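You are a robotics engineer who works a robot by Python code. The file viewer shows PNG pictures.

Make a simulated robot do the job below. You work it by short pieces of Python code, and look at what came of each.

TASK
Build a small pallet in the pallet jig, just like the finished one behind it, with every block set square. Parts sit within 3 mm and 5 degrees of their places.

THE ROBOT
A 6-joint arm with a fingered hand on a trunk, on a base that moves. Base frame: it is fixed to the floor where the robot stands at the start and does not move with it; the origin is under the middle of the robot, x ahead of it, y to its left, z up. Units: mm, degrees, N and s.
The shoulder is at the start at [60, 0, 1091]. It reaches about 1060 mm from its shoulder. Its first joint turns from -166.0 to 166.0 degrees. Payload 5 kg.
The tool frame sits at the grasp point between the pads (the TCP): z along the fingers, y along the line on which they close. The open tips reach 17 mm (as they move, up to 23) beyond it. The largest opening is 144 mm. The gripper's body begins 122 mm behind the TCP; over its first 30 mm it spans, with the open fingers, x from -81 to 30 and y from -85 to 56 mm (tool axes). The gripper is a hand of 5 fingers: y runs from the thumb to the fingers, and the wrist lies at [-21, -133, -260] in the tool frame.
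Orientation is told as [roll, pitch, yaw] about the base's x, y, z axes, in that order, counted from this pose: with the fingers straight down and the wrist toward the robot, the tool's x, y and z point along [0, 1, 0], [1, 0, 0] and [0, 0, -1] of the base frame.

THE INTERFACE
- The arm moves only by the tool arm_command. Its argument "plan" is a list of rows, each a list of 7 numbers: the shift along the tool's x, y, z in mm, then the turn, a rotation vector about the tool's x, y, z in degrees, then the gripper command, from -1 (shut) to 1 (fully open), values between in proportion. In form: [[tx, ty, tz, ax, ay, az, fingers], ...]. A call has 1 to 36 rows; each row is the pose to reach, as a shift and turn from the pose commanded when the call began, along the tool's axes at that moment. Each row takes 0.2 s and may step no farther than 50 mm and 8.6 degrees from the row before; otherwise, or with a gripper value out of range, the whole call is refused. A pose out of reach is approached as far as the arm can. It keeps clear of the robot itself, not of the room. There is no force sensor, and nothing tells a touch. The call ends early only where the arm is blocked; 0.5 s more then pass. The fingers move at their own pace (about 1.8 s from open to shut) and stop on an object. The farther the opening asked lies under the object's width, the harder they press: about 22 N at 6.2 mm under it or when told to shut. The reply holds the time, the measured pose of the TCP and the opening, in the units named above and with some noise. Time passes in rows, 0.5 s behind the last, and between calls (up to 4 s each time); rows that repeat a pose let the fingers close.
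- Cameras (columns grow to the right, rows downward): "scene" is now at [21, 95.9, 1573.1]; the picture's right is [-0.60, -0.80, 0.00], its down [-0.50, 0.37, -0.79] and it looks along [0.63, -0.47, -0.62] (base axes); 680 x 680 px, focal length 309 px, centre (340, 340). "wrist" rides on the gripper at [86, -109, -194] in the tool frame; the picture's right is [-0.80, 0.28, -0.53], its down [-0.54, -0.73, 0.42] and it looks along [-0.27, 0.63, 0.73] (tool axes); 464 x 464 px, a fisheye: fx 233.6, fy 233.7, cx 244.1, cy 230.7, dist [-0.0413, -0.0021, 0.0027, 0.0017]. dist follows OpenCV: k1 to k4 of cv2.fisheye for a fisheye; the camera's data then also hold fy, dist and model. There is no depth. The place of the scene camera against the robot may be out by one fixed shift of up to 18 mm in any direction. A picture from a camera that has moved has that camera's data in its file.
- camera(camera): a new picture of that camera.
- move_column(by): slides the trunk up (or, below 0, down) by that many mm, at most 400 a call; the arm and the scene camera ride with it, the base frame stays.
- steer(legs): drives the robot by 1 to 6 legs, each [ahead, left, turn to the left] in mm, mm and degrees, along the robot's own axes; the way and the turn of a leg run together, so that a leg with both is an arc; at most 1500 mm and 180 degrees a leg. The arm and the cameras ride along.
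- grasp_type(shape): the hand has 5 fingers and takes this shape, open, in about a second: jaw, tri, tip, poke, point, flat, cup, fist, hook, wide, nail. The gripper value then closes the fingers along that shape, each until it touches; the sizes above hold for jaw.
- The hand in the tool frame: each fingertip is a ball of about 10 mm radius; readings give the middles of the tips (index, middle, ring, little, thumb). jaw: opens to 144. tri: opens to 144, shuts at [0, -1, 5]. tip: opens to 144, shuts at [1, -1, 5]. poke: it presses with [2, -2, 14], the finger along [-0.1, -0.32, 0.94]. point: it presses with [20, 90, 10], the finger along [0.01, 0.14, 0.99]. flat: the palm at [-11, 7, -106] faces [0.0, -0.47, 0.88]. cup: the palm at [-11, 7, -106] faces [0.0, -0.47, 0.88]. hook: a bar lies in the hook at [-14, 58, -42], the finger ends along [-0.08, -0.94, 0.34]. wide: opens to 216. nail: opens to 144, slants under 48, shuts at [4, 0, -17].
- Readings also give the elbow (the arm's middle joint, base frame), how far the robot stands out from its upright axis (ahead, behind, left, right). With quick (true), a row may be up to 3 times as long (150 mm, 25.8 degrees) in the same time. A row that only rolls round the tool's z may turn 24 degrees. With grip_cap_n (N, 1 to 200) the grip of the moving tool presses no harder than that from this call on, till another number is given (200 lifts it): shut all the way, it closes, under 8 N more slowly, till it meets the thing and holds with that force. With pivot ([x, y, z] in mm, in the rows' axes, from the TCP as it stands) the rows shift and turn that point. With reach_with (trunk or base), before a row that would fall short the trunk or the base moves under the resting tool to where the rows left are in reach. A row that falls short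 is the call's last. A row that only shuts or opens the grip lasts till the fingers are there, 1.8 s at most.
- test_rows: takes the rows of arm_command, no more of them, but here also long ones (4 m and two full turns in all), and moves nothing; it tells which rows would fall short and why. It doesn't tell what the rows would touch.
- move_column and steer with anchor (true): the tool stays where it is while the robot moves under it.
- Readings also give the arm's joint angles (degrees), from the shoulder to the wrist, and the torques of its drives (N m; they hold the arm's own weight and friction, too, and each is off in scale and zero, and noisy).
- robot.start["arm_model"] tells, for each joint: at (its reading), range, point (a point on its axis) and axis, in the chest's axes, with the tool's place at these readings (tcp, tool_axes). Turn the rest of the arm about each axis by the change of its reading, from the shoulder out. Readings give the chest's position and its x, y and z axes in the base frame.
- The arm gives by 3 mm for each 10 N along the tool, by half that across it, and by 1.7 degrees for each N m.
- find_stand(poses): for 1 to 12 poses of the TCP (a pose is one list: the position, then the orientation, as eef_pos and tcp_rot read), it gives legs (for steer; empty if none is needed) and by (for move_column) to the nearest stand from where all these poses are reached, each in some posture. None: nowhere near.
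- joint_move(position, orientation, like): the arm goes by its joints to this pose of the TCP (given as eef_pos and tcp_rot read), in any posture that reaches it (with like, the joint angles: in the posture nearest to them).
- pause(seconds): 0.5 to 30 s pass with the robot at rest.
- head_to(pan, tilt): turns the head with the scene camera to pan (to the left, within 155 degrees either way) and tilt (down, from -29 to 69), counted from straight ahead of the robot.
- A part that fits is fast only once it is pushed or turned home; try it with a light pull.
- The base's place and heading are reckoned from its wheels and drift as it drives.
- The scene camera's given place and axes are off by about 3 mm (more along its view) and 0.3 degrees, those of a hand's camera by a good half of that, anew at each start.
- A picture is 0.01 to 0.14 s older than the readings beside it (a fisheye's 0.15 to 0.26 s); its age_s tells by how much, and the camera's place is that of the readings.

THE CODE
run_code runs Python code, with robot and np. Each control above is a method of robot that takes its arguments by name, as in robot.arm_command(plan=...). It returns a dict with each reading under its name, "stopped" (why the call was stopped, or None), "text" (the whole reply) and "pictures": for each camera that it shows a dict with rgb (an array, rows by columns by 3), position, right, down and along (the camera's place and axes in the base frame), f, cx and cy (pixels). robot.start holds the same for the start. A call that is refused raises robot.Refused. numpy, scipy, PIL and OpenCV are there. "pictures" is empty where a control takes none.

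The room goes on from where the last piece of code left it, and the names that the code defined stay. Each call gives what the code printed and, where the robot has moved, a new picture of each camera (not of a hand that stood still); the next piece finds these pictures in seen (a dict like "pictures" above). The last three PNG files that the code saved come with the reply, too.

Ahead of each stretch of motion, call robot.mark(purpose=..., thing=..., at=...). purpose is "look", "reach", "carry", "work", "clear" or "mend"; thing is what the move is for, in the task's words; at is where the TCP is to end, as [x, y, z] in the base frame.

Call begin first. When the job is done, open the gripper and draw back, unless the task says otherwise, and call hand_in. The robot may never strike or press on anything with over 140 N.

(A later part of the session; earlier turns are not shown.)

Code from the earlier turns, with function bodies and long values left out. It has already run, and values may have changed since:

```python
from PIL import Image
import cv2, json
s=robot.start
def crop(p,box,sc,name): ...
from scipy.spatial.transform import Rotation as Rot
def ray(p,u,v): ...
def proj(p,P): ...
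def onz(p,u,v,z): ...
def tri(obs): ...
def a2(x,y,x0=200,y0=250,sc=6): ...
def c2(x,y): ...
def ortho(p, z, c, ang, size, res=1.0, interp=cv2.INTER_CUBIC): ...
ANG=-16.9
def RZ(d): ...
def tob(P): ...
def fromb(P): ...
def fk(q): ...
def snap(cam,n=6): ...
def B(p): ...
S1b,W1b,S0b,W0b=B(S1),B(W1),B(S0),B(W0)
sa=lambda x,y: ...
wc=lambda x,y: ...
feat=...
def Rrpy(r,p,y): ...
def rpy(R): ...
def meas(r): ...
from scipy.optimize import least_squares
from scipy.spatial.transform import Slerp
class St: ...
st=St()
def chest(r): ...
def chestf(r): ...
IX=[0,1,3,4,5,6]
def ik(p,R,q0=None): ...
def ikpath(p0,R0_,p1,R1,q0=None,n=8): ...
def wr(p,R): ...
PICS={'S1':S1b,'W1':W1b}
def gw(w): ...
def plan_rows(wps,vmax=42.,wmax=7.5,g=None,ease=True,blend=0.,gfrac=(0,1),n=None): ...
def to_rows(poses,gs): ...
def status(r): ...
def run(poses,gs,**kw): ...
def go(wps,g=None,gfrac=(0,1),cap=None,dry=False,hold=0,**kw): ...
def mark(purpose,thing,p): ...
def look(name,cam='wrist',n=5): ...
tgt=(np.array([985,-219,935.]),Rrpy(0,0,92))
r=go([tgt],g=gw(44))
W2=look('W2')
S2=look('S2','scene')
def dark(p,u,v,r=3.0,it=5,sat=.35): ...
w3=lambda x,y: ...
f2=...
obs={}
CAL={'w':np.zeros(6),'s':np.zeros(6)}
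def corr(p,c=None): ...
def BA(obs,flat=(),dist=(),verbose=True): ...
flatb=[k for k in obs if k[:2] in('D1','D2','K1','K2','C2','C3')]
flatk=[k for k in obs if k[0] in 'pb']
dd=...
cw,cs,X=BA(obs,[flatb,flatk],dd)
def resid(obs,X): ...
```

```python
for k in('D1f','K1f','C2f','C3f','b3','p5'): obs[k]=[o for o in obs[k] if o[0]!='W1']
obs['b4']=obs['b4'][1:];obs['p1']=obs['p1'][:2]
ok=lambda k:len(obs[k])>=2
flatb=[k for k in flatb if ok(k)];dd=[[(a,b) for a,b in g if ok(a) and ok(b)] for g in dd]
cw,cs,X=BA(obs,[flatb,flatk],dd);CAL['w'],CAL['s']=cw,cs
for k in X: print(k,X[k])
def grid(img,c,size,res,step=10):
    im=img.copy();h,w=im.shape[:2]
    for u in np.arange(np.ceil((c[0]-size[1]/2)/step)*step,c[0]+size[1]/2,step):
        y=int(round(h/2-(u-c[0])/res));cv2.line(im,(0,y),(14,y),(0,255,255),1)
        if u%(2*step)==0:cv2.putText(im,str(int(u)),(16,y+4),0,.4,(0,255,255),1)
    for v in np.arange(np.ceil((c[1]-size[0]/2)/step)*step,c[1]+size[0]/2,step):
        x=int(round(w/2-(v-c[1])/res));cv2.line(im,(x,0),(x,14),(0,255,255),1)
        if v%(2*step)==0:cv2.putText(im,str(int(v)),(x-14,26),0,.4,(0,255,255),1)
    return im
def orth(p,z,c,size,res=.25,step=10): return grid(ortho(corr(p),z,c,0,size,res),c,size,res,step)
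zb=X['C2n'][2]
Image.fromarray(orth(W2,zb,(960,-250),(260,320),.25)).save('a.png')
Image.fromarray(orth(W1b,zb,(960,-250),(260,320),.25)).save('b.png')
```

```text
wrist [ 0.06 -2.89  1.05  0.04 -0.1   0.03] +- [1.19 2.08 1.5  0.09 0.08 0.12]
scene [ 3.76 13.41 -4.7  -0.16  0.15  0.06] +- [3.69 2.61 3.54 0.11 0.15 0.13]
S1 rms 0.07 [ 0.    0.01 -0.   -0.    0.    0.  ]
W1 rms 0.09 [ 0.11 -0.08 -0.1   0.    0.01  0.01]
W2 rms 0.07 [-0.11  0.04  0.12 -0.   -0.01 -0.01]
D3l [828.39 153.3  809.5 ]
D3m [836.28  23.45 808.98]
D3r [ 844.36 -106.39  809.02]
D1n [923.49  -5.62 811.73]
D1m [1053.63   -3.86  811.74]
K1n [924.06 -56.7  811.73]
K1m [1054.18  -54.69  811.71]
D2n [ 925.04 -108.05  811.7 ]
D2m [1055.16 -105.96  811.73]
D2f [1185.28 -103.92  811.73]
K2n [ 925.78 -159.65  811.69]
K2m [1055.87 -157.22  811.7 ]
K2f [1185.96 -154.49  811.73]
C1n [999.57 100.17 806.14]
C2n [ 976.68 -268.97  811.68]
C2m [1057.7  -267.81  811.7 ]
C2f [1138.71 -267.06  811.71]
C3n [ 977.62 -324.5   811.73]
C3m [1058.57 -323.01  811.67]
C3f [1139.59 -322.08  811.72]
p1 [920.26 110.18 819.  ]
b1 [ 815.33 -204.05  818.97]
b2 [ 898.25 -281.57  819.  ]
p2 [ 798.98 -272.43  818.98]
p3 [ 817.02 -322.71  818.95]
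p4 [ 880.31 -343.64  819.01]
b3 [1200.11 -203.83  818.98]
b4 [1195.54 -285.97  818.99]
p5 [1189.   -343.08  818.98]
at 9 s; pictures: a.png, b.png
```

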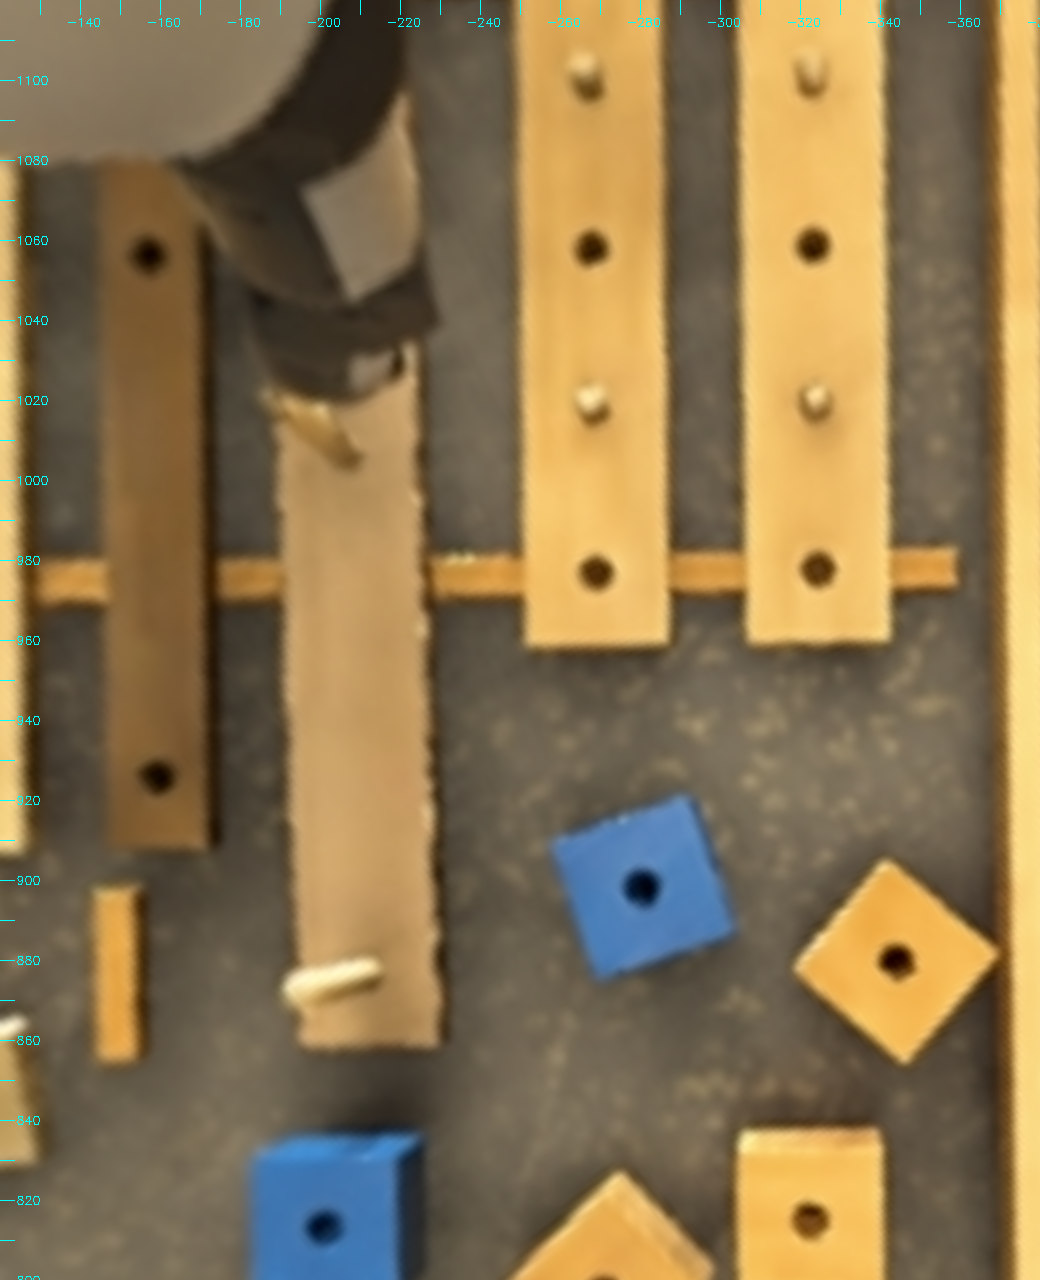

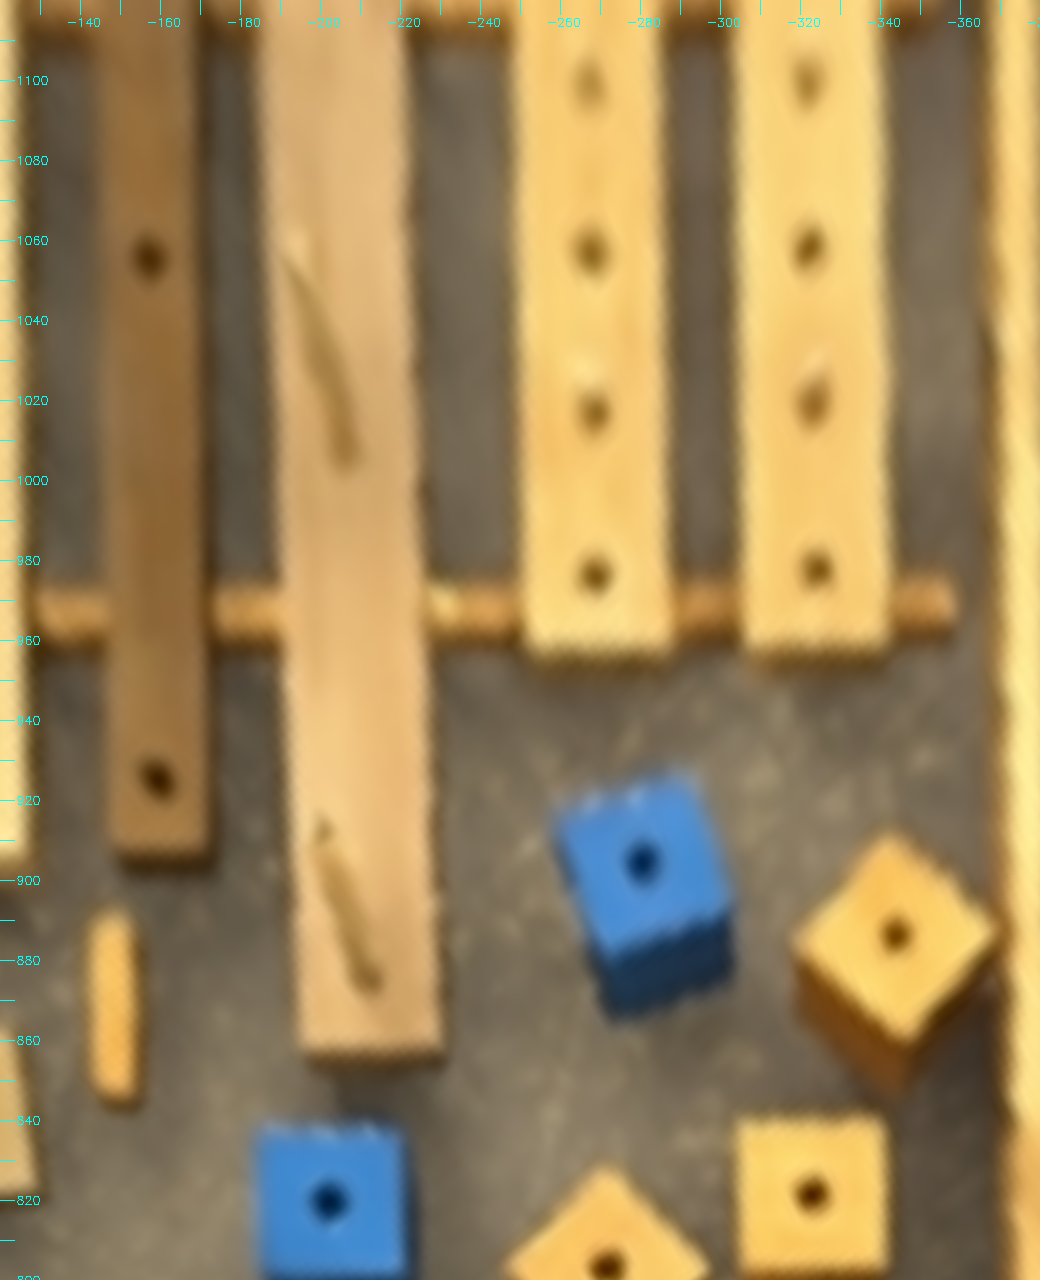

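```python
def hp(a,s1=2,s2=12):
    a=a.astype(np.float32).mean(2);return cv2.GaussianBlur(a,(0,0),s1)-cv2.GaussianBlur(a,(0,0),s2)
def sweep(p,q,c,size,zs):
    out=[]
    for z in zs:
        a=hp(ortho(corr(p),z,c,0,size,.5));b=hp(ortho(corr(q),z,c,0,size,.5));out.append((a*b).sum()/np.sqrt((a*a).sum()*(b*b).sum()))
    return zs[int(np.argmax(out))],round(float(max(out)),2)
zs=np.arange(780,815,.25)
for c,sz in[((938,-310),(90,20)),((850,-270),(60,24)),((810,-150),(50,50)),((720,-280),(120,60)),((700,-150),(120,60))]: print(c,sweep(W1b,W2,c,sz,zs))
print('rail',sweep(W1b,W2,(872,-148),(24,60),zs))
def fromo(p,z,c,size,res,x,y):
    return proj(corr(p),[c[0]+(size[1]/2-y*res),c[1]+(size[0]/2-x*res),z])
oo=lambda p,x,y:(corr(p),*fromo(p,zb,(960,-250),(260,320),.25,x,y))
print('tip',tri([oo(W2,295,992),oo(W1b,324,830)]),'base',tri([oo(W2,372,968),oo(W1b,371,982)]))
print('short',tri([oo(W2,591,398),oo(W1b,594,372)]))
Image.fromarray(np.hstack([orth(W2,zb,(880,-215),(80,120),.125),orth(W1b,zb,(880,-215),(80,120),.125)])).save('a.png')
Image.fromarray(np.hstack([orth(S1b,835,(790,-630),(380,300),.5,20),orth(S2,835,(790,-630),(380,300),.5,20)])).save('b.png')
Image.fromarray(orth(W1b,835,(790,-630),(380,300),.5,20)).save('c.png')
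```

```text
(938, -310) (np.float64(794.75), 0.54)
(850, -270) (np.float64(796.0), 0.84)
(810, -150) (np.float64(795.75), 0.83)
(720, -280) (np.float64(786.25), 0.81)
(700, -150) (np.float64(786.5), 0.85)
rail (np.float64(803.75), 0.93)
tip (array([ 875.92, -211.72,  853.23]), array([0.74, 0.74])) base (array([ 877.67, -211.65,  807.68]), array([0.02, 0.02]))
short (array([1017.52, -269.24,  819.71]), array([0.02, 0.02]))
at 9 s; pictures: a.png, b.png, c.png
```

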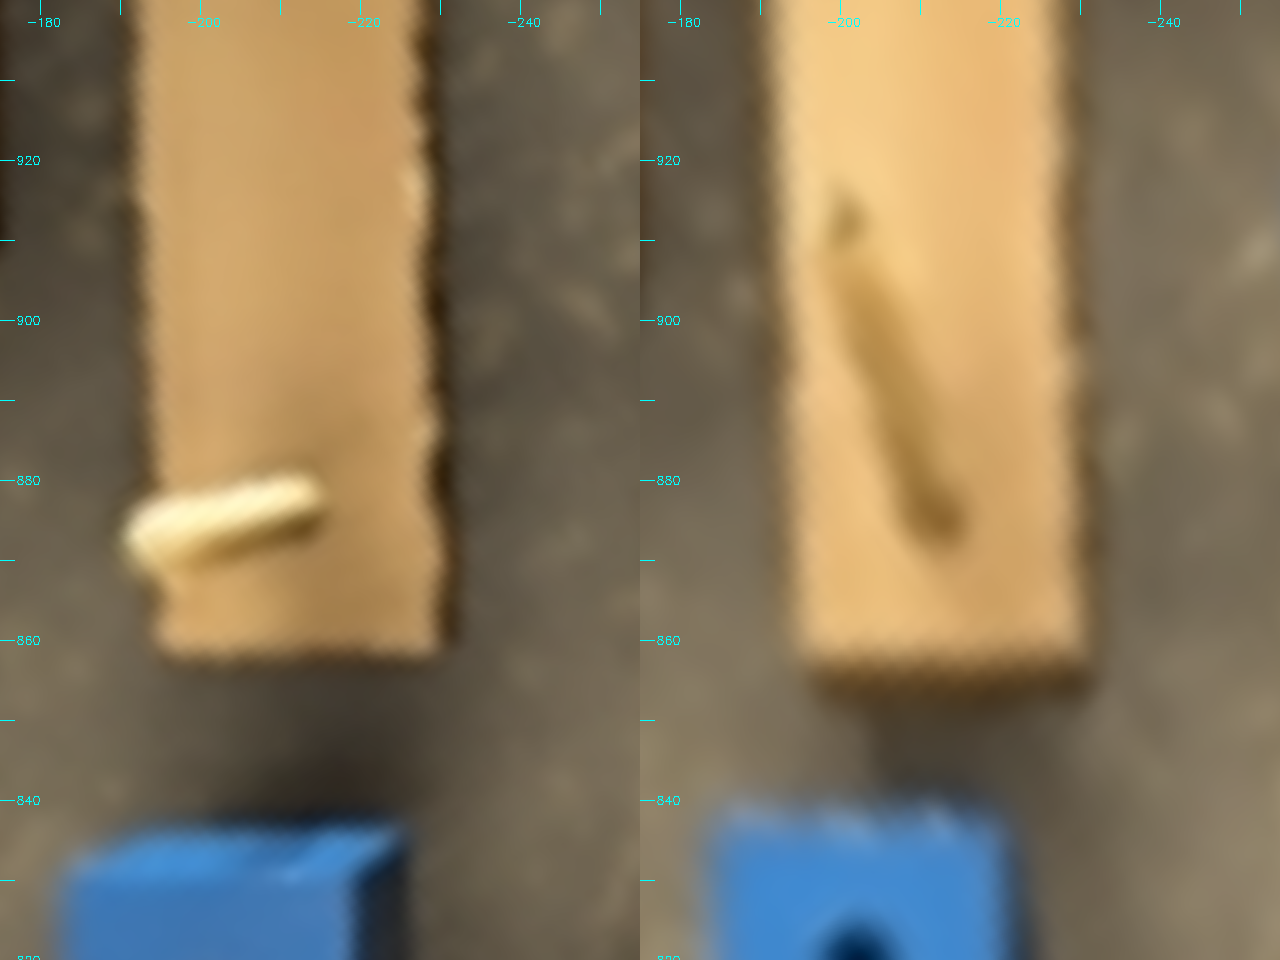

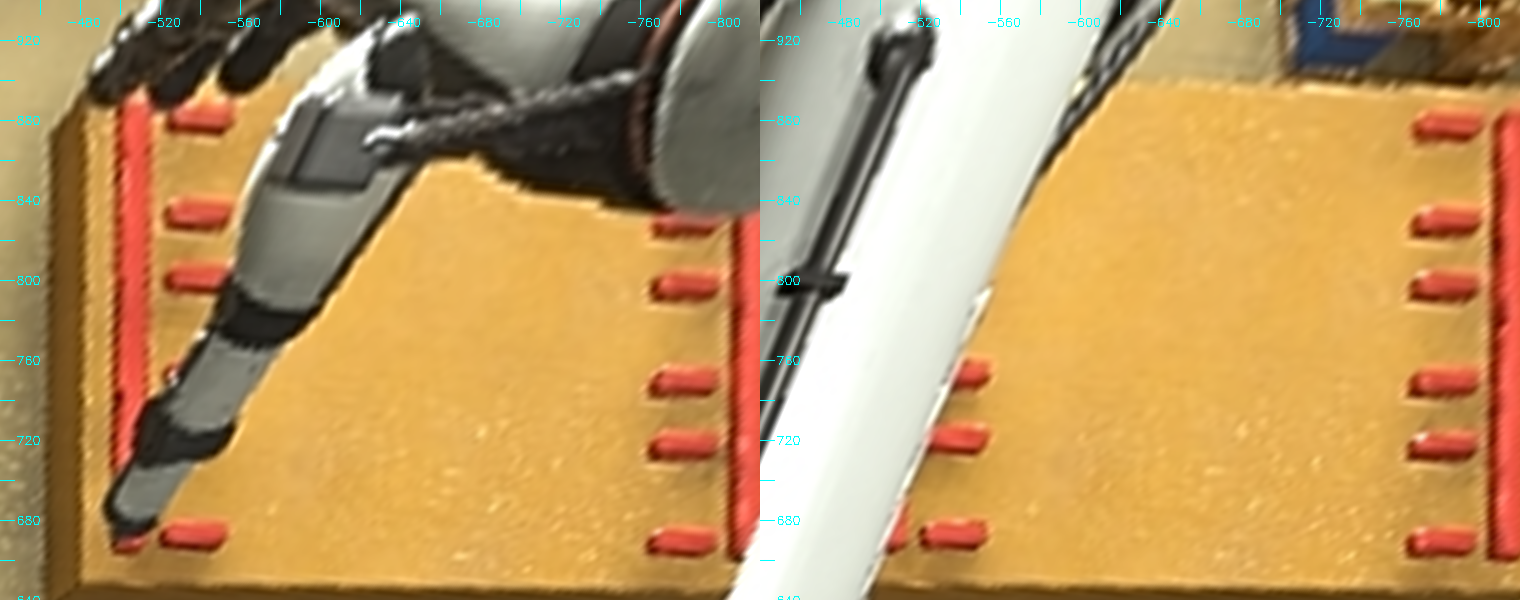

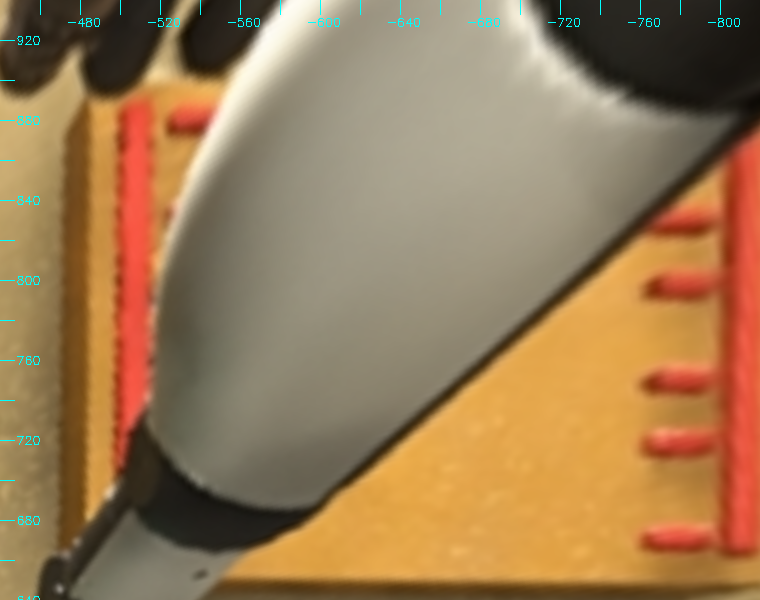

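```python
def RX(a): return Rot.from_euler('x',a,degrees=True).as_matrix()
def RY(a): return Rot.from_euler('y',a,degrees=True).as_matrix()
ROLL=-2.1
def Rg(yaw,roll=None,pitch=0): return Rrpy(0,0,yaw)@RY(pitch)@RX(ROLL if roll is None else roll)
def tips(r=None):
    r=r or st.r;p,R=meas(r);return (p+np.array(r['fingertips'])@R.T)[[0,1,4]]
r=go([(np.array([1006,-208.6,832.]),Rg(92.05))],g=gw(39),vmax=30)
print(r['fingertips'],tips())
W3=look('W3')
def draw(p,P,box,sc,name=None,circ=None,lines=None,col=(0,255,0)):
    im=np.array(Image.fromarray(p['rgb']).crop(box).resize(((box[2]-box[0])*sc,(box[3]-box[1])*sc),Image.BICUBIC));q=corr(p)
    T=lambda P:((proj(q,np.array(P))-box[:2]+.5)*sc-.5)
    for x in T(P) if len(P) else []: cv2.drawMarker(im,tuple(np.round(x).astype(int).tolist()),col,cv2.MARKER_CROSS,8,1)
    for L in lines or []: cv2.polylines(im,[np.round(T(L)*16).astype(np.int32)],False,col,1,cv2.LINE_AA,4)
    if name: Image.fromarray(im).save(name)
    return im
def ball(p,c,r=10):
    d=c-corr(p)['position'];d/=np.linalg.norm(d);a=np.cross(d,[0,0,1]);a/=np.linalg.norm(a);b=np.cross(d,a);t=np.linspace(0,2*np.pi,40)[:,None]
    return c+r*(np.cos(t)*a+np.sin(t)*b)
def rect(c,yaw,L,W,n=12,R=None):
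    R=RZ(yaw) if R is None else R;cs=np.array([[1,1],[1,-1],[-1,-1],[-1,1],[1,1]])*[L/2,W/2]
    P=np.concatenate([np.linspace(cs[i],cs[i+1],n) for i in range(4)]);return np.array(c)+np.c_[P,np.zeros(len(P))]@R.T
draw(W3,tips(),(60,160,340,380),5,'a.png',lines=[ball(W3,c) for c in tips()]+[rect([1006,-207.1,811.7],2.05,296,36)])
```

```text
t 10.2 pos [1004.57 -208.06  832.2 ] rpy [ 0.3 -2.1 92.2] err [-1.43  0.54  0.2 ] [-0.01  0.3   0.16] w 39.7 stop None
  q [11.6, 71.1, 0.0, 35.4, 5.1, 104.0, -144.0] tau [0.57, -40.89, -0.26, -14.84, 2.5, 1.71, 0.05] chest [ 238.03 -189.7  1091.4 ]
[[12.8, 29.4, 5.8], [-11.8, 28.4, 6.5], [-34.5, -10.4, -78.3], [-51.9, -12.4, -86.8], [-0.5, -30.7, 3.8]] [[ 990.61 -178.98  827.55]
 [1015.22 -179.    826.68]
 [1006.22 -238.55  827.28]]
at 10 s; pictures: scene, wrist, a.png
```

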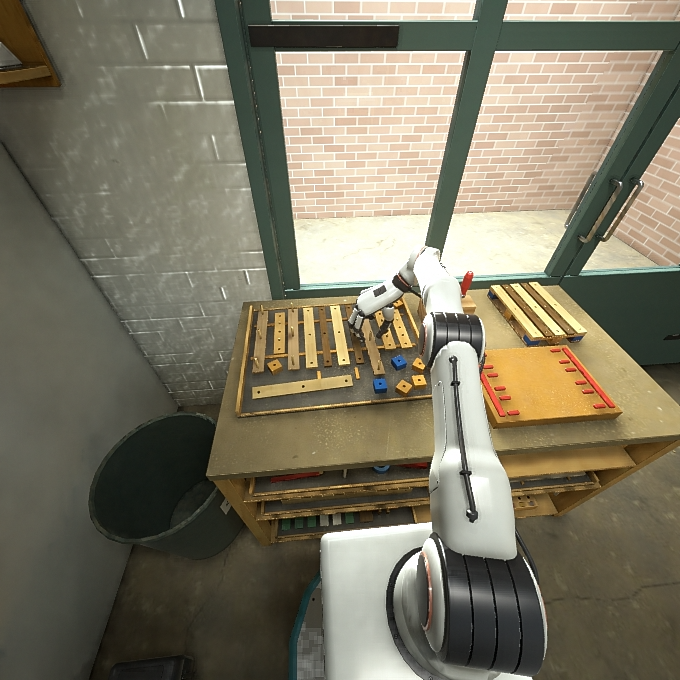

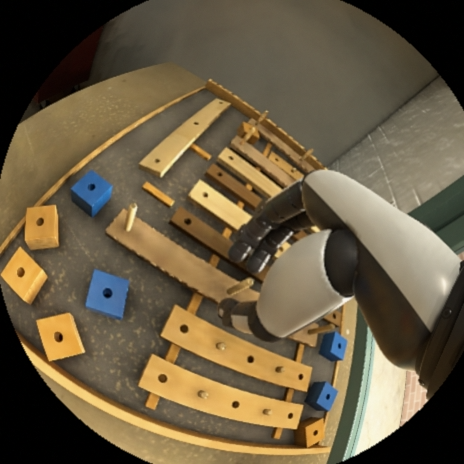

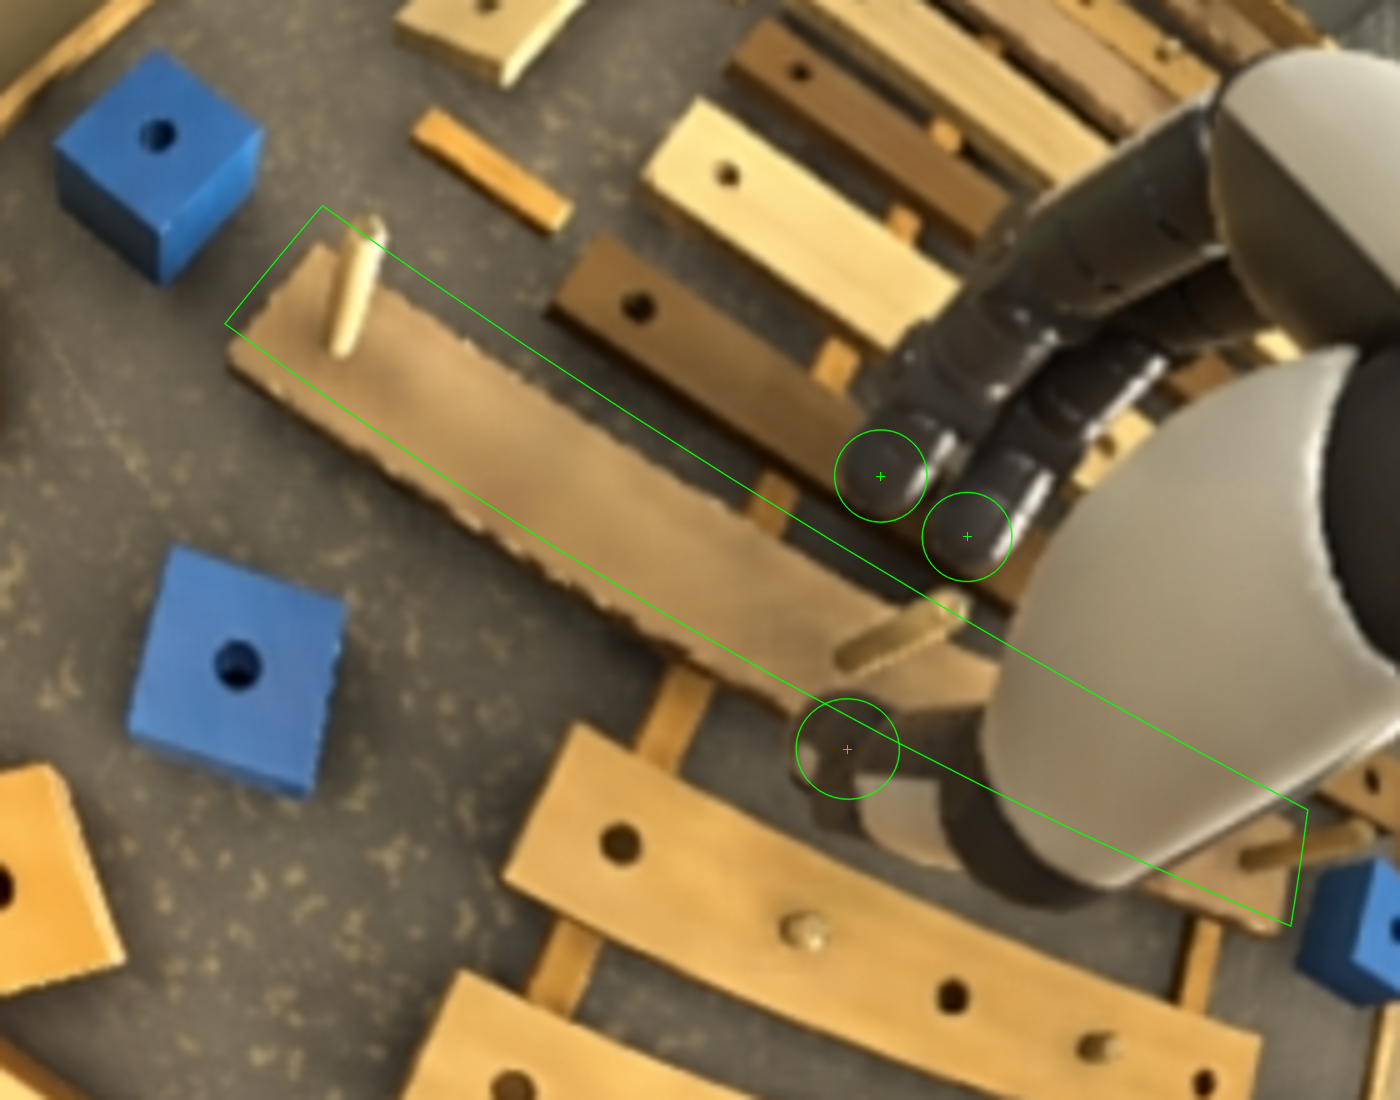

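```python
W3b=look('W3b')
for p in (W3,B(seen['wrist']),W3b): print(p['position'],p['along'],p['age_s'],[np.round(dark(p,*uv,6),2) for uv in[(107.6,293),(184,329)]])
print(proj(corr(W3b),np.array([X['b2'],X['C2n']])))
for p in(W1b,W2,W3b):
    P,R=p['tcp'] if 'tcp' in p else (np.array([671.04,-398.22,1006.4]),Rrpy(0,-.1,-.6));print(R.T@(p['position']-P))
```

```text
[ 924.53 -327.48 1022.  ] [ 0.24  0.66 -0.71] 0.221 [array([107.25, 292.79]), array([183.72, 328.34])]
[ 924.53 -327.48 1022.  ] [ 0.24  0.66 -0.71] 0.221 [array([107.24, 292.79]), array([183.73, 328.33])]
[ 924.53 -327.48 1022.  ] [ 0.24  0.66 -0.71] 0.221 [array([107.25, 292.79]), array([183.72, 328.34])]
[[106.82 287.21]
 [185.01 324.03]]
[  86.46 -108.18 -194.69]
[  85.22 -107.25 -193.51]
[  85.58 -109.23 -193.49]
at 10 s; pictures: none, as the robot has not moved
```

```python
r=robot.pause(seconds=0.5);st.r=r;status(r)
W3=look('W3');S3=look('S3','scene');del PICS['W3b']
print(W3['position'],[np.round(dark(W3,*uv,6),2) for uv in[(107,288),(185,325)]]);print(proj(corr(W3),np.array([X['b2'],X['C2n']])))
draw(W3,tips(),(60,160,340,380),5,'a.png',lines=[ball(W3,c) for c in tips()]+[rect([1006,-207.1,811.7],2.05,296,36)]);
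```

```text
t 10.7 pos [1004.59 -208.15  832.6 ] rpy [ 0.2 -2.1 92.2] err [-1.41  0.45  0.6 ] [-0.01  0.2   0.16] w 39.7 stop None
  q [11.6, 71.0, 0.0, 35.6, 5.2, 103.9, -144.0] tau [0.2, -41.1, -0.78, -14.77, 2.49, 1.68, 0.05] chest [ 237.93 -189.73 1091.3 ]
[ 924.34 -327.54 1022.2 ] [array([106.79, 291.38]), array([184.05, 327.49])]
[[106.71 287.13]
 [184.8  323.93]]
at 11 s; pictures: scene, wrist, a.png
```

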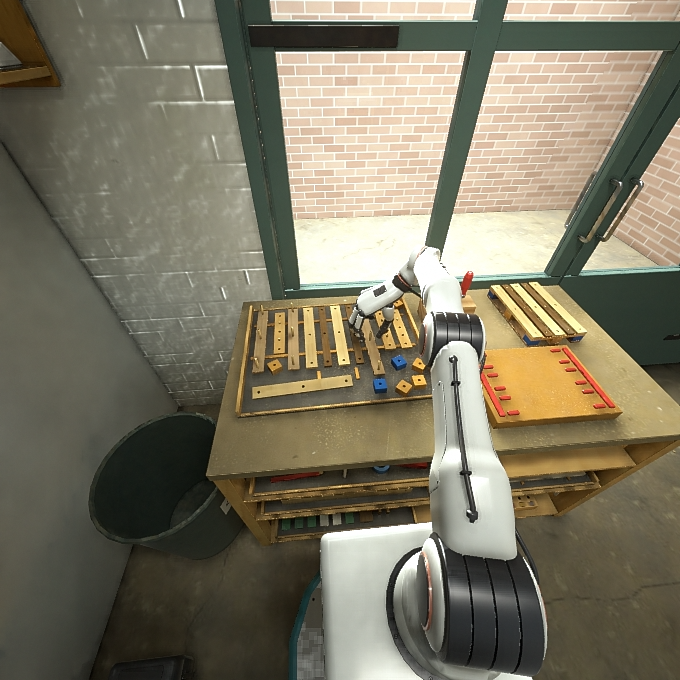

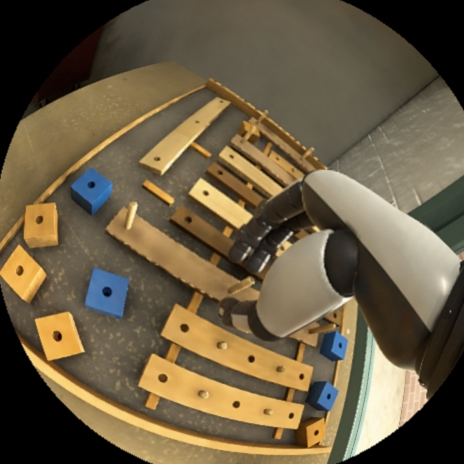

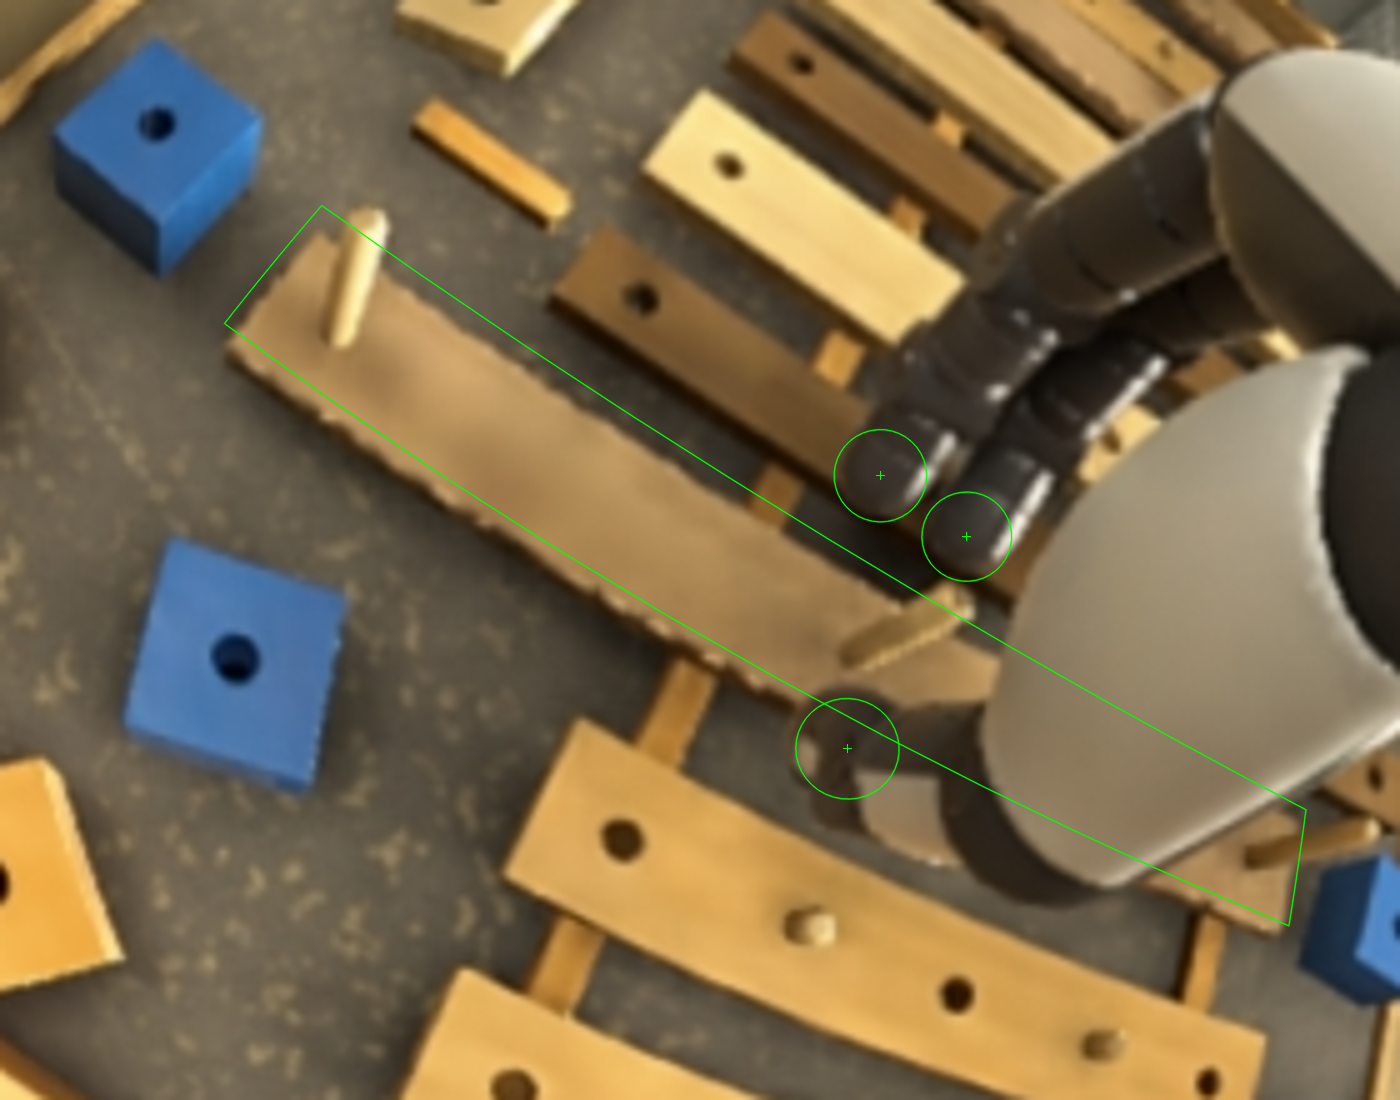

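```python
def findhole(p,P,search=6,rad=4.0):
    q=corr(p);uv=proj(q,P);rp=rad*p['f']/np.linalg.norm(P-q['position'])
    g=cv2.GaussianBlur(p['rgb'].max(2).astype(np.float32),(0,0),max(rp*.5,.6));g2=cv2.GaussianBlur(p['rgb'].max(2).astype(np.float32),(0,0),rp*1.4)
    d=(g2-g)/(g2+10);x0,y0=np.round(uv).astype(int);w=d[y0-search:y0+search+1,x0-search:x0+search+1]
    iy,ix=np.unravel_index(w.argmax(),w.shape)
    return dark(p,x0-search+ix,y0-search+iy,rp*1.25+1.2)
for k in('D3m','D3r','D1n','K1n','D2n','K2n','C2n','C2m','C2f','C3n','C3m','C3f','b1','b2','p2','p3','p4','b3','b4'):
    obs[k]=[o for o in obs[k] if o[0]!='W3']+[('W3',*findhole(W3,X[k],7))]
LOOSE={'W2'}
def BA(obs,flat=(),dist=(),verbose=True,known=()):
    ks=[k for k in obs if len(obs[k])>=2];ix={k:i for i,k in enumerate(ks)}
    X0=np.array([tri([(corr(PICS[n]),u,v) for n,u,v in obs[k]])[0] for k in ks])
    names=sorted({o[0] for k in ks for o in obs[k]})
    sg=np.array([[5,5,5,1,1,1] if n in LOOSE else [.25,.25,.25,.03,.03,.03] for n in names])
    byv={n:(np.array([ix[k] for k in ks for o in obs[k] if o[0]==n]),np.array([o[1:] for k in ks for o in obs[k] if o[0]==n])) for n in names}
    def f(x,det=False):
        cw,cs=x[:6],x[6:12];nz=x[12:12+6*len(names)].reshape(-1,6);X=x[12+6*len(names):].reshape(-1,3);res=[];D={}
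        for i,n in enumerate(names):
            p=PICS[n];c=(cw if p.get('model')=='fisheye' else cs)+nz[i]
            e=proj(corr(p,c),X[byv[n][0]])-byv[n][1];D[n]=e;e=e.ravel()/.15;res.append(np.sign(e)*np.sqrt(8*np.log1p(e**2/8)))
        res+=[cw[:3]/1.7,cw[3:]/.17,cs[:3]/10,cs[3:]/.3,(nz/sg).ravel()]
        for grp in flat:
            z=X[[ix[k] for k in grp],2];res.append((z-z.mean())/.2)
        for grp in dist:
            d=np.array([np.linalg.norm(X[ix[a]]-X[ix[b]]) for a,b in grp]);res.append((d-d.mean())/.2)
        if det: return D
        return np.concatenate(res)
    o=least_squares(f,np.r_[np.zeros(6),CAL['s'],np.zeros(6*len(names)),X0.ravel()])
    X=o.x[12+6*len(names):].reshape(-1,3);D=f(o.x,True)
    cov=np.linalg.inv(o.jac.T@o.jac)
    if verbose:
        print('wrist',o.x[:6],'+-',np.sqrt(np.diag(cov))[:6]);print('scene',o.x[6:12],'+-',np.sqrt(np.diag(cov))[6:12])
        for i,n in enumerate(names): print(n,'rms',np.sqrt((D[n]**2).mean()).round(2),o.x[12+6*i:18+6*i])
    return o.x[:6],o.x[6:12],{k:X[ix[k]] for k in ks}
cw,cs,X=BA(obs,[flatb,flatk],dd);CAL['w'],CAL['s']=cw,cs
for k in X: print(k,X[k])
print([np.linalg.norm(X[a]-X[b]).round(1) for g in dd for a,b in g])
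zb=X['C2n'][2]
print([sweep(W1b,W3,c,sz,np.arange(775,815,.25)) for c,sz in[((850,-270),(60,24)),((810,-150),(50,50)),((720,-280),(120,60))]])
Image.fromarray(orth(W3,zb,(960,-250),(260,320),.25)).save('b.png')
draw(W3,tips(),(180,200,300,360),8,'a.png',lines=[ball(W3,c) for c in tips()]);
```

```text
wrist [ 1.3  -1.37  1.73 -0.05 -0.07  0.  ] +- [1.1  1.11 1.31 0.09 0.08 0.11]
scene [-0.04 15.41 -2.52 -0.13  0.23  0.06] +- [1.98 2.02 2.62 0.09 0.13 0.12]
S1 rms 0.07 [-0.    0.01 -0.   -0.    0.    0.  ]
W1 rms 0.08 [ 0.06 -0.01 -0.01 -0.02  0.02  0.02]
W2 rms 0.08 [-1.25  3.34  0.3   0.01  0.03 -0.01]
W3 rms 3.75 [-0.03 -0.02  0.04  0.01 -0.02 -0.02]
D3l [831.5  156.09 802.88]
D3m [839.33  24.68 802.44]
D3r [ 847.32 -106.75  802.3 ]
D1n [927.55  -4.78 805.35]
D1m [1059.24   -3.13  805.36]
K1n [928.1  -56.44 805.36]
K1m [1059.78  -54.56  805.31]
D2n [ 929.08 -108.42  805.3 ]
D2m [1060.75 -106.44  805.34]
D2f [1192.42 -104.55  805.35]
K2n [ 929.9  -160.6   805.28]
K2m [1061.52 -158.29  805.3 ]
K2f [1193.15 -155.73  805.33]
C1n [1004.71  102.27  799.5 ]
C2n [ 981.21 -271.45  805.29]
C2m [1063.25 -270.31  805.26]
C2f [1145.34 -269.53  805.35]
C3n [ 982.18 -327.57  805.38]
C3m [1064.15 -326.33  805.23]
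C3f [1146.27 -325.38  805.37]
p1 [924.16 112.34 812.8 ]
b1 [ 817.9  -205.54  812.79]
b2 [ 901.88 -284.05  812.81]
p2 [ 801.54 -274.51  812.76]
p3 [ 819.73 -325.46  812.69]
p4 [ 883.52 -346.81  812.88]
b3 [1207.62 -205.5   812.79]
b4 [1202.88 -288.95  812.78]
p5 [1196.25 -346.59  812.78]
[np.float64(131.7), np.float64(131.7), np.float64(131.7), np.float64(131.6), np.float64(131.7), np.float64(131.7), np.float64(131.6), np.float64(131.7), np.float64(82.1), np.float64(82.0), np.float64(82.1), np.float64(82.1)]
[(np.float64(790.5), 0.48), (np.float64(789.0), 0.6), (np.float64(792.25), 0.09)]
at 11 s; pictures: b.png, a.png
```

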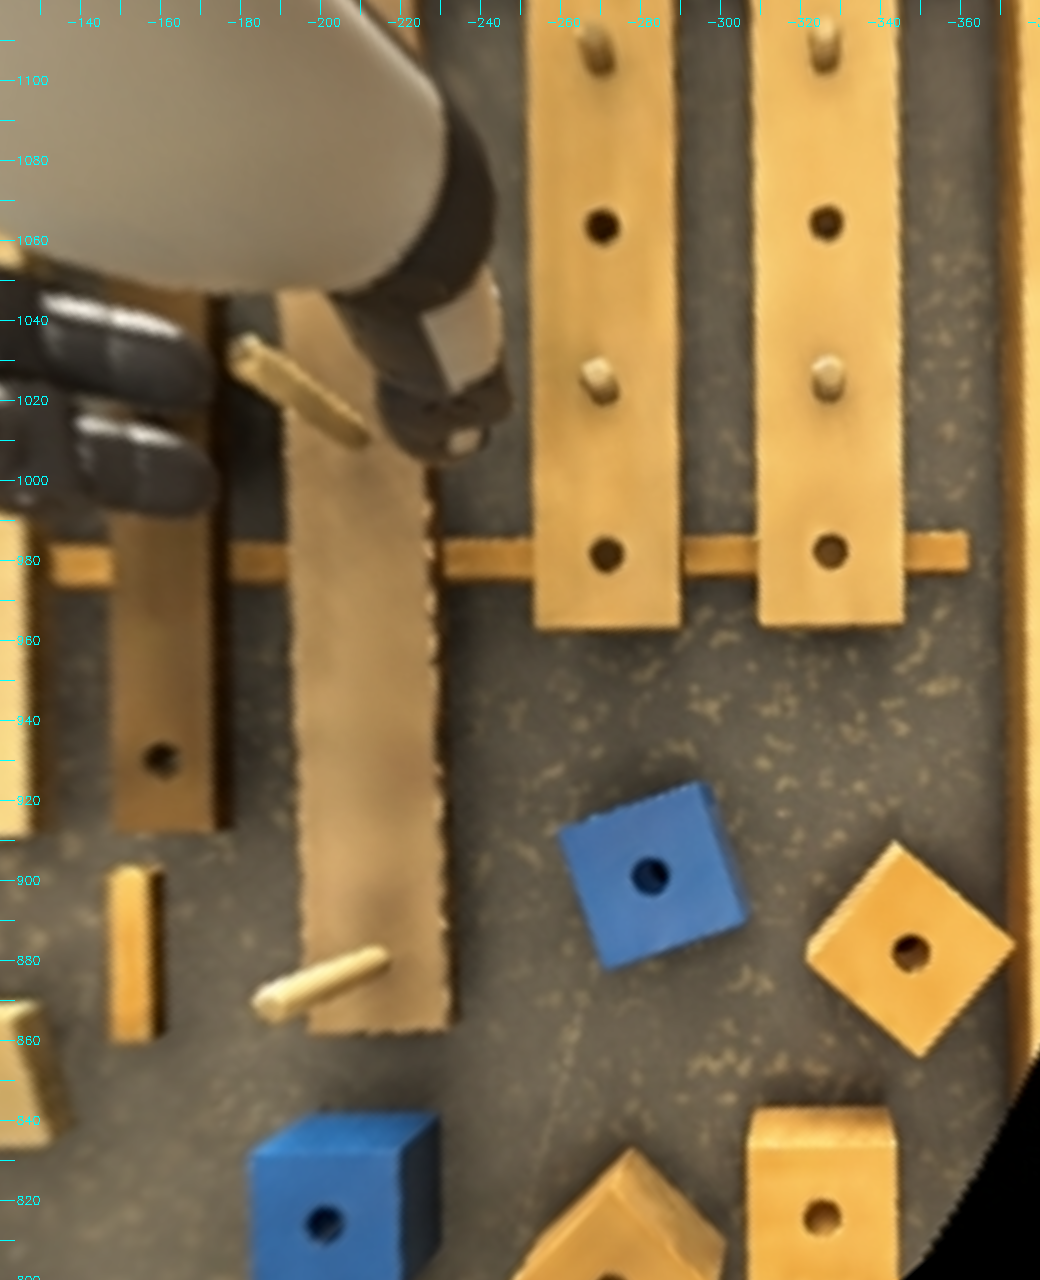

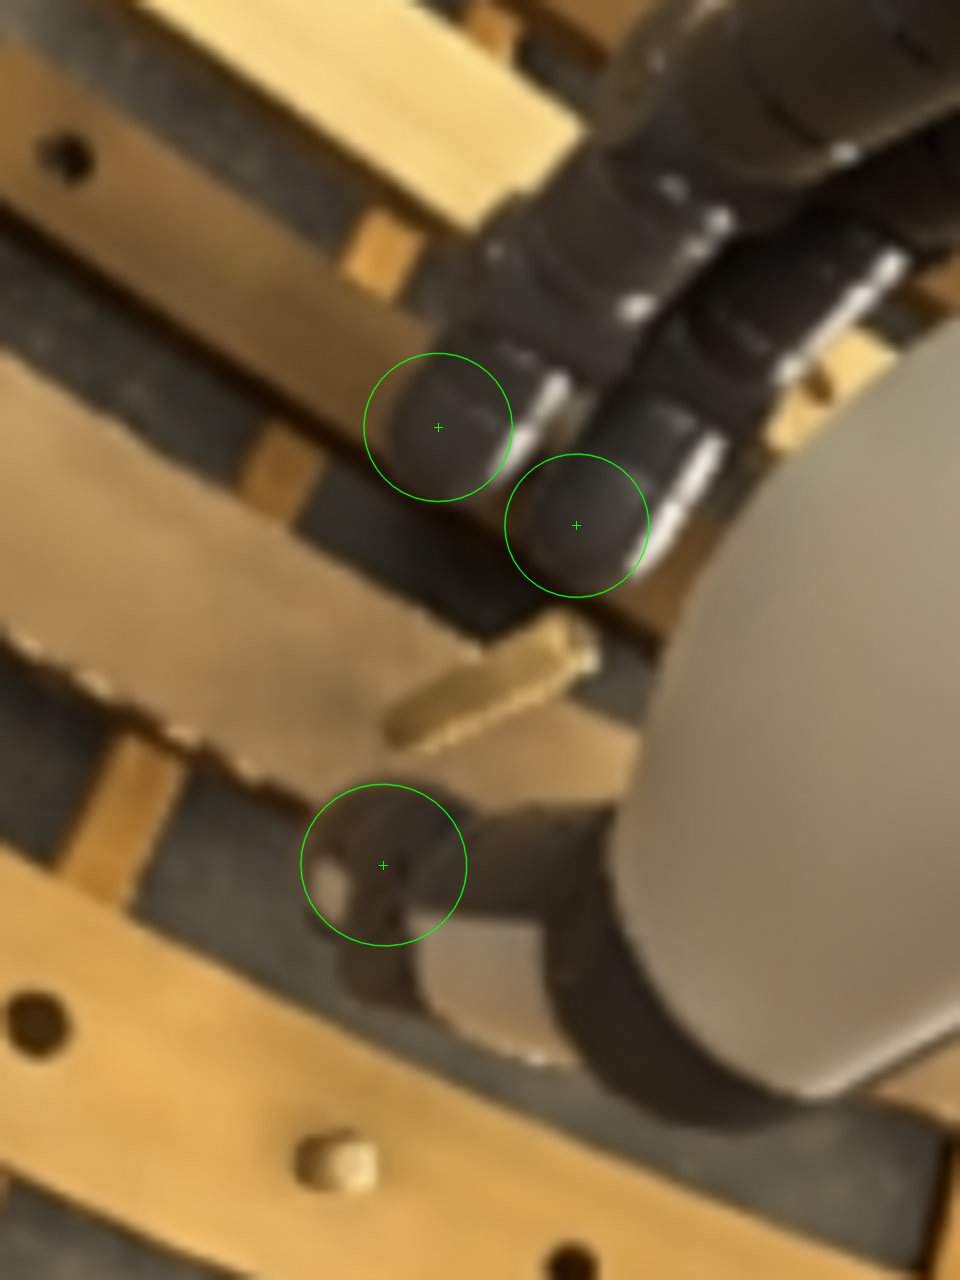

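```python
def prune(obs,X,th=.8):
    for k in X:
        keep=[]
        for n,u,v in obs[k]:
            e=np.linalg.norm(proj(corr(PICS[n]),X[k])-[u,v])
            if n in LOOSE or e<th: keep.append((n,u,v))
            else: print('drop',k,n,round(e,1))
        obs[k]=keep
prune(obs,X)
def BA(obs,flat=(),dist=(),verbose=True,known=(132.,82.)):
    ks=[k for k in obs if len(obs[k])>=2];ix={k:i for i,k in enumerate(ks)}
    X0=np.array([tri([(corr(PICS[n]),u,v) for n,u,v in obs[k]])[0] for k in ks])
    names=sorted({o[0] for k in ks for o in obs[k]})
    sg=np.array([[5,5,5,1,1,1] if n in LOOSE else [.25,.25,.25,.03,.03,.03] for n in names])
    byv={n:(np.array([ix[k] for k in ks for o in obs[k] if o[0]==n]),np.array([o[1:] for k in ks for o in obs[k] if o[0]==n])) for n in names}
    def f(x,det=False):
        cw,cs=x[:6],x[6:12];nz=x[12:12+6*len(names)].reshape(-1,6);X=x[12+6*len(names):].reshape(-1,3);res=[];D={}
        for i,n in enumerate(names):
            p=PICS[n];c=(cw if p.get('model')=='fisheye' else cs)+nz[i]
            e=proj(corr(p,c),X[byv[n][0]])-byv[n][1];D[n]=e;e=e.ravel()/.15;res.append(np.sign(e)*np.sqrt(8*np.log1p(e**2/8)))
        res+=[cw[:3]/1.7,cw[3:]/.17,cs[:3]/10,cs[3:]/.3,(nz/sg).ravel()]
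        for grp in flat:
            z=X[[ix[k] for k in grp],2];res.append((z-z.mean())/.2)
        for grp,L in zip(dist,known):
            d=np.array([np.linalg.norm(X[ix[a]]-X[ix[b]]) for a,b in grp]);res.append((d-(L or d.mean()))/.15)
        if det: return D
        return np.concatenate(res)
    o=least_squares(f,np.r_[CAL['w'],CAL['s'],np.zeros(6*len(names)),X0.ravel()])
    X=o.x[12+6*len(names):].reshape(-1,3);D=f(o.x,True)
    cov=np.linalg.inv(o.jac.T@o.jac)
    if verbose:
        print('wrist',o.x[:6],'+-',np.sqrt(np.diag(cov))[:6]);print('scene',o.x[6:12],'+-',np.sqrt(np.diag(cov))[6:12])
        for i,n in enumerate(names): print(n,'rms',np.sqrt((D[n]**2).mean()).round(2),o.x[12+6*i:18+6*i])
    return o.x[:6],o.x[6:12],{k:X[ix[k]] for k in ks}
cw,cs,X=BA(obs,[flatb,flatk],dd);CAL['w'],CAL['s']=cw,cs
zb=X['C2n'][2];print({k:X[k] for k in('C2n','K2n','K2m','b2')})
from scipy.ndimage import map_coordinates
def edge_off(p,P,Tn,N,rng=3.0,pol=0,step=.2,smooth=.7):
    """offset (mm, along N) of the strongest edge near the 3D points P; pol=+1: brighter inside (-N side)"""
    q=corr(p);img=p['rgb'].astype(np.float32);t=np.arange(-rng-2,rng+2.001,step)
    prof=0
    for a in(-1.5,0,1.5):
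        uv=proj(q,P[:,None,:]+t[None,:,None]*N[:,None,:]+a*Tn[:,None,:])
        prof=prof+np.stack([map_coordinates(img[...,c],[uv[...,1],uv[...,0]],order=3 if c<0 else 1,mode='nearest') for c in range(3)],-1)/3
    from scipy.ndimage import gaussian_filter1d
    g=gaussian_filter1d(prof,smooth/step,axis=1,order=1)/step
    m=np.linalg.norm(g,axis=2)
    if pol: m=m*((-pol*g.sum(2))>0)
    m[:,np.abs(t)>rng]=0;i=m.argmax(1);out=[]
    for j,k in enumerate(i):
        w=np.clip(m[j]-.6*m[j,k],0,None)*(np.abs(t-t[k])<1.6);out.append((w*t).sum()/max(w.sum(),1e-9))
    return np.array(out),m.max(1)
def edge_line(p,a,b,N,n=12,**kw):
    P=np.linspace(a,b,n);Tn=np.tile((np.array(b)-a)/np.linalg.norm(np.array(b)-a),(n,1));N=np.tile(N,(n,1)).astype(float)
    o,m=edge_off(p,P,Tn,N,**kw);return P+o[:,None]*N,m
for nm,a,b,N in[('left',(870,-196.5,zb),(1005,-191.5,zb),(0,1,0)),('right',(870,-232.5,zb),(1000,-228,zb),(0,-1,0)),('end',(862,-201,zb),(862,-228,zb),(-1,0,0)),('C2l',(990,-253.4,zb),(1100,-252,zb),(0,1,0)),('C2r',(990,-289.4,zb),(1100,-288,zb),(0,-1,0))]:
    P,m=edge_line(W3,np.array(a),np.array(b),N,pol=1);print(nm,P[:,0].round(1),P[:,1].round(1))
```

```text
drop D3m W3 10.1
drop D1n W3 9.4
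drop K1n W3 8.3
drop D2n W3 16.7
wrist [ 1.45 -0.94  1.62 -0.02 -0.07  0.03] +- [1.08 0.84 1.29 0.09 0.08 0.11]
scene [-0.69 15.33 -1.49 -0.14  0.21  0.08] +- [1.14 2.01 2.23 0.09 0.13 0.11]
S1 rms 0.07 [-0.    0.01 -0.   -0.    0.    0.  ]
W1 rms 0.09 [ 0.05 -0.    0.   -0.02  0.02  0.02]
W2 rms 0.08 [-1.14  3.24  0.27 -0.01  0.03 -0.01]
W3 rms 0.07 [-0.02 -0.03  0.03  0.02 -0.02 -0.02]
{'C2n': array([ 981.55, -271.56,  804.99]), 'K2n': array([ 930.11, -160.56,  805.03]), 'K2m': array([1062.04, -158.27,  805.  ]), 'b2': array([ 902.09, -284.18,  812.53])}
left [ 870.   882.3  894.5  906.8  919.1  931.4  943.6  955.9  968.2  980.5  992.7 1005. ] [-196.5 -195.7 -195.1 -194.7 -194.4 -194.6 -193.5 -192.6 -192.8 -192.1 -191.9 -191.1]
right [ 870.   881.8  893.6  905.5  917.3  929.1  940.9  952.7  964.5  976.4  988.2 1000. ] [-232.5 -231.6 -230.3 -231.  -230.7 -229.9 -228.8 -229.4 -228.3 -227.2 -226.7 -226.1]
end [862.1 862.  862.1 862.4 862.5 862.  862.3 862.3 862.1 862.6 862.8 862.8] [-201.  -203.5 -205.9 -208.4 -210.8 -213.3 -215.7 -218.2 -220.6 -223.1 -225.5 -228. ]
C2l [ 990. 1000. 1010. 1020. 1030. 1040. 1050. 1060. 1070. 1080. 1090. 1100.] [-253.5 -253.1 -253.2 -253.1 -253.  -252.8 -252.6 -252.6 -252.2 -252.3 -252.  -252.1]
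C2r [ 990. 1000. 1010. 1020. 1030. 1040. 1050. 1060. 1070. 1080. 1090. 1100.] [-289.8 -289.6 -289.7 -289.2 -289.3 -289.2 -289.  -288.9 -288.7 -288.7 -288.7 -288.3]
at 11 s; pictures: none, as the robot has not moved
```

```python
def camM(p): return np.array([p['right'],p['down'],p['along']]).T
W1b['tcp']=(tob([526.3,-576.1,1006.4]),Rrpy(0,-.1,-17.5-ANG));W0b['tcp']=meas(s)
Ms=[p['tcp'][1].T@camM(p) for p in(W0b,W1b,W2,W3)];Mm=Rot.from_matrix(Ms).mean().as_matrix()
for p,M in zip((W0b,W1b,W2,W3),Ms):
    P,R=p['tcp'];print(R.T@(p['position']-P),np.degrees(Rot.from_matrix(M@Mm.T).as_rotvec()),(camM(p)@Mm.T).T@(p['position']-P))
print(Mm.T.round(4).tolist())
def fkw(r):
    c,Rc=chest(r);p,R,_=fk(r['joint angles']);return c+Rc@p,Rc@R
for p in(W2,W3):
    a,b=fkw(p['r']);print(a,rpy(b),p['tcp'][0],rpy(p['tcp'][1]),p['cmd'][0],rpy(camM(p)@Mm.T))
```

```text
[  85.74 -108.16 -193.44] [ 0.04 -0.06 -0.06] [  85.65 -108.22 -193.45]
[  86.47 -108.18 -194.69] [0.06 0.12 0.  ] [  86.85 -108.38 -194.39]
[  85.22 -107.25 -193.51] [-0.06  0.01 -0.02] [  85.29 -107.02 -193.6 ]
[  85.46 -109.19 -193.43] [-0.04 -0.07  0.08] [  85.1  -109.16 -193.64]
[[-0.796, 0.2847, -0.5342], [-0.5429, -0.7261, 0.4219], [-0.2678, 0.6259, 0.7325]]
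[ 986.29 -217.67  938.81] [-0.11  0.12 92.16] [ 985.34 -218.39  937.1 ] [ 0.   0.1 92.1] [ 985. -219.  935.] [ 0.01  0.04 92.12]
[1004.61 -208.07  833.8 ] [ 0.18 -2.13 92.12] [1004.59 -208.15  832.6 ] [ 0.2 -2.1 92.2] [1006.  -208.6  832. ] [ 0.13 -2.14 92.12]
at 11 s; pictures: none, as the robot has not moved
```

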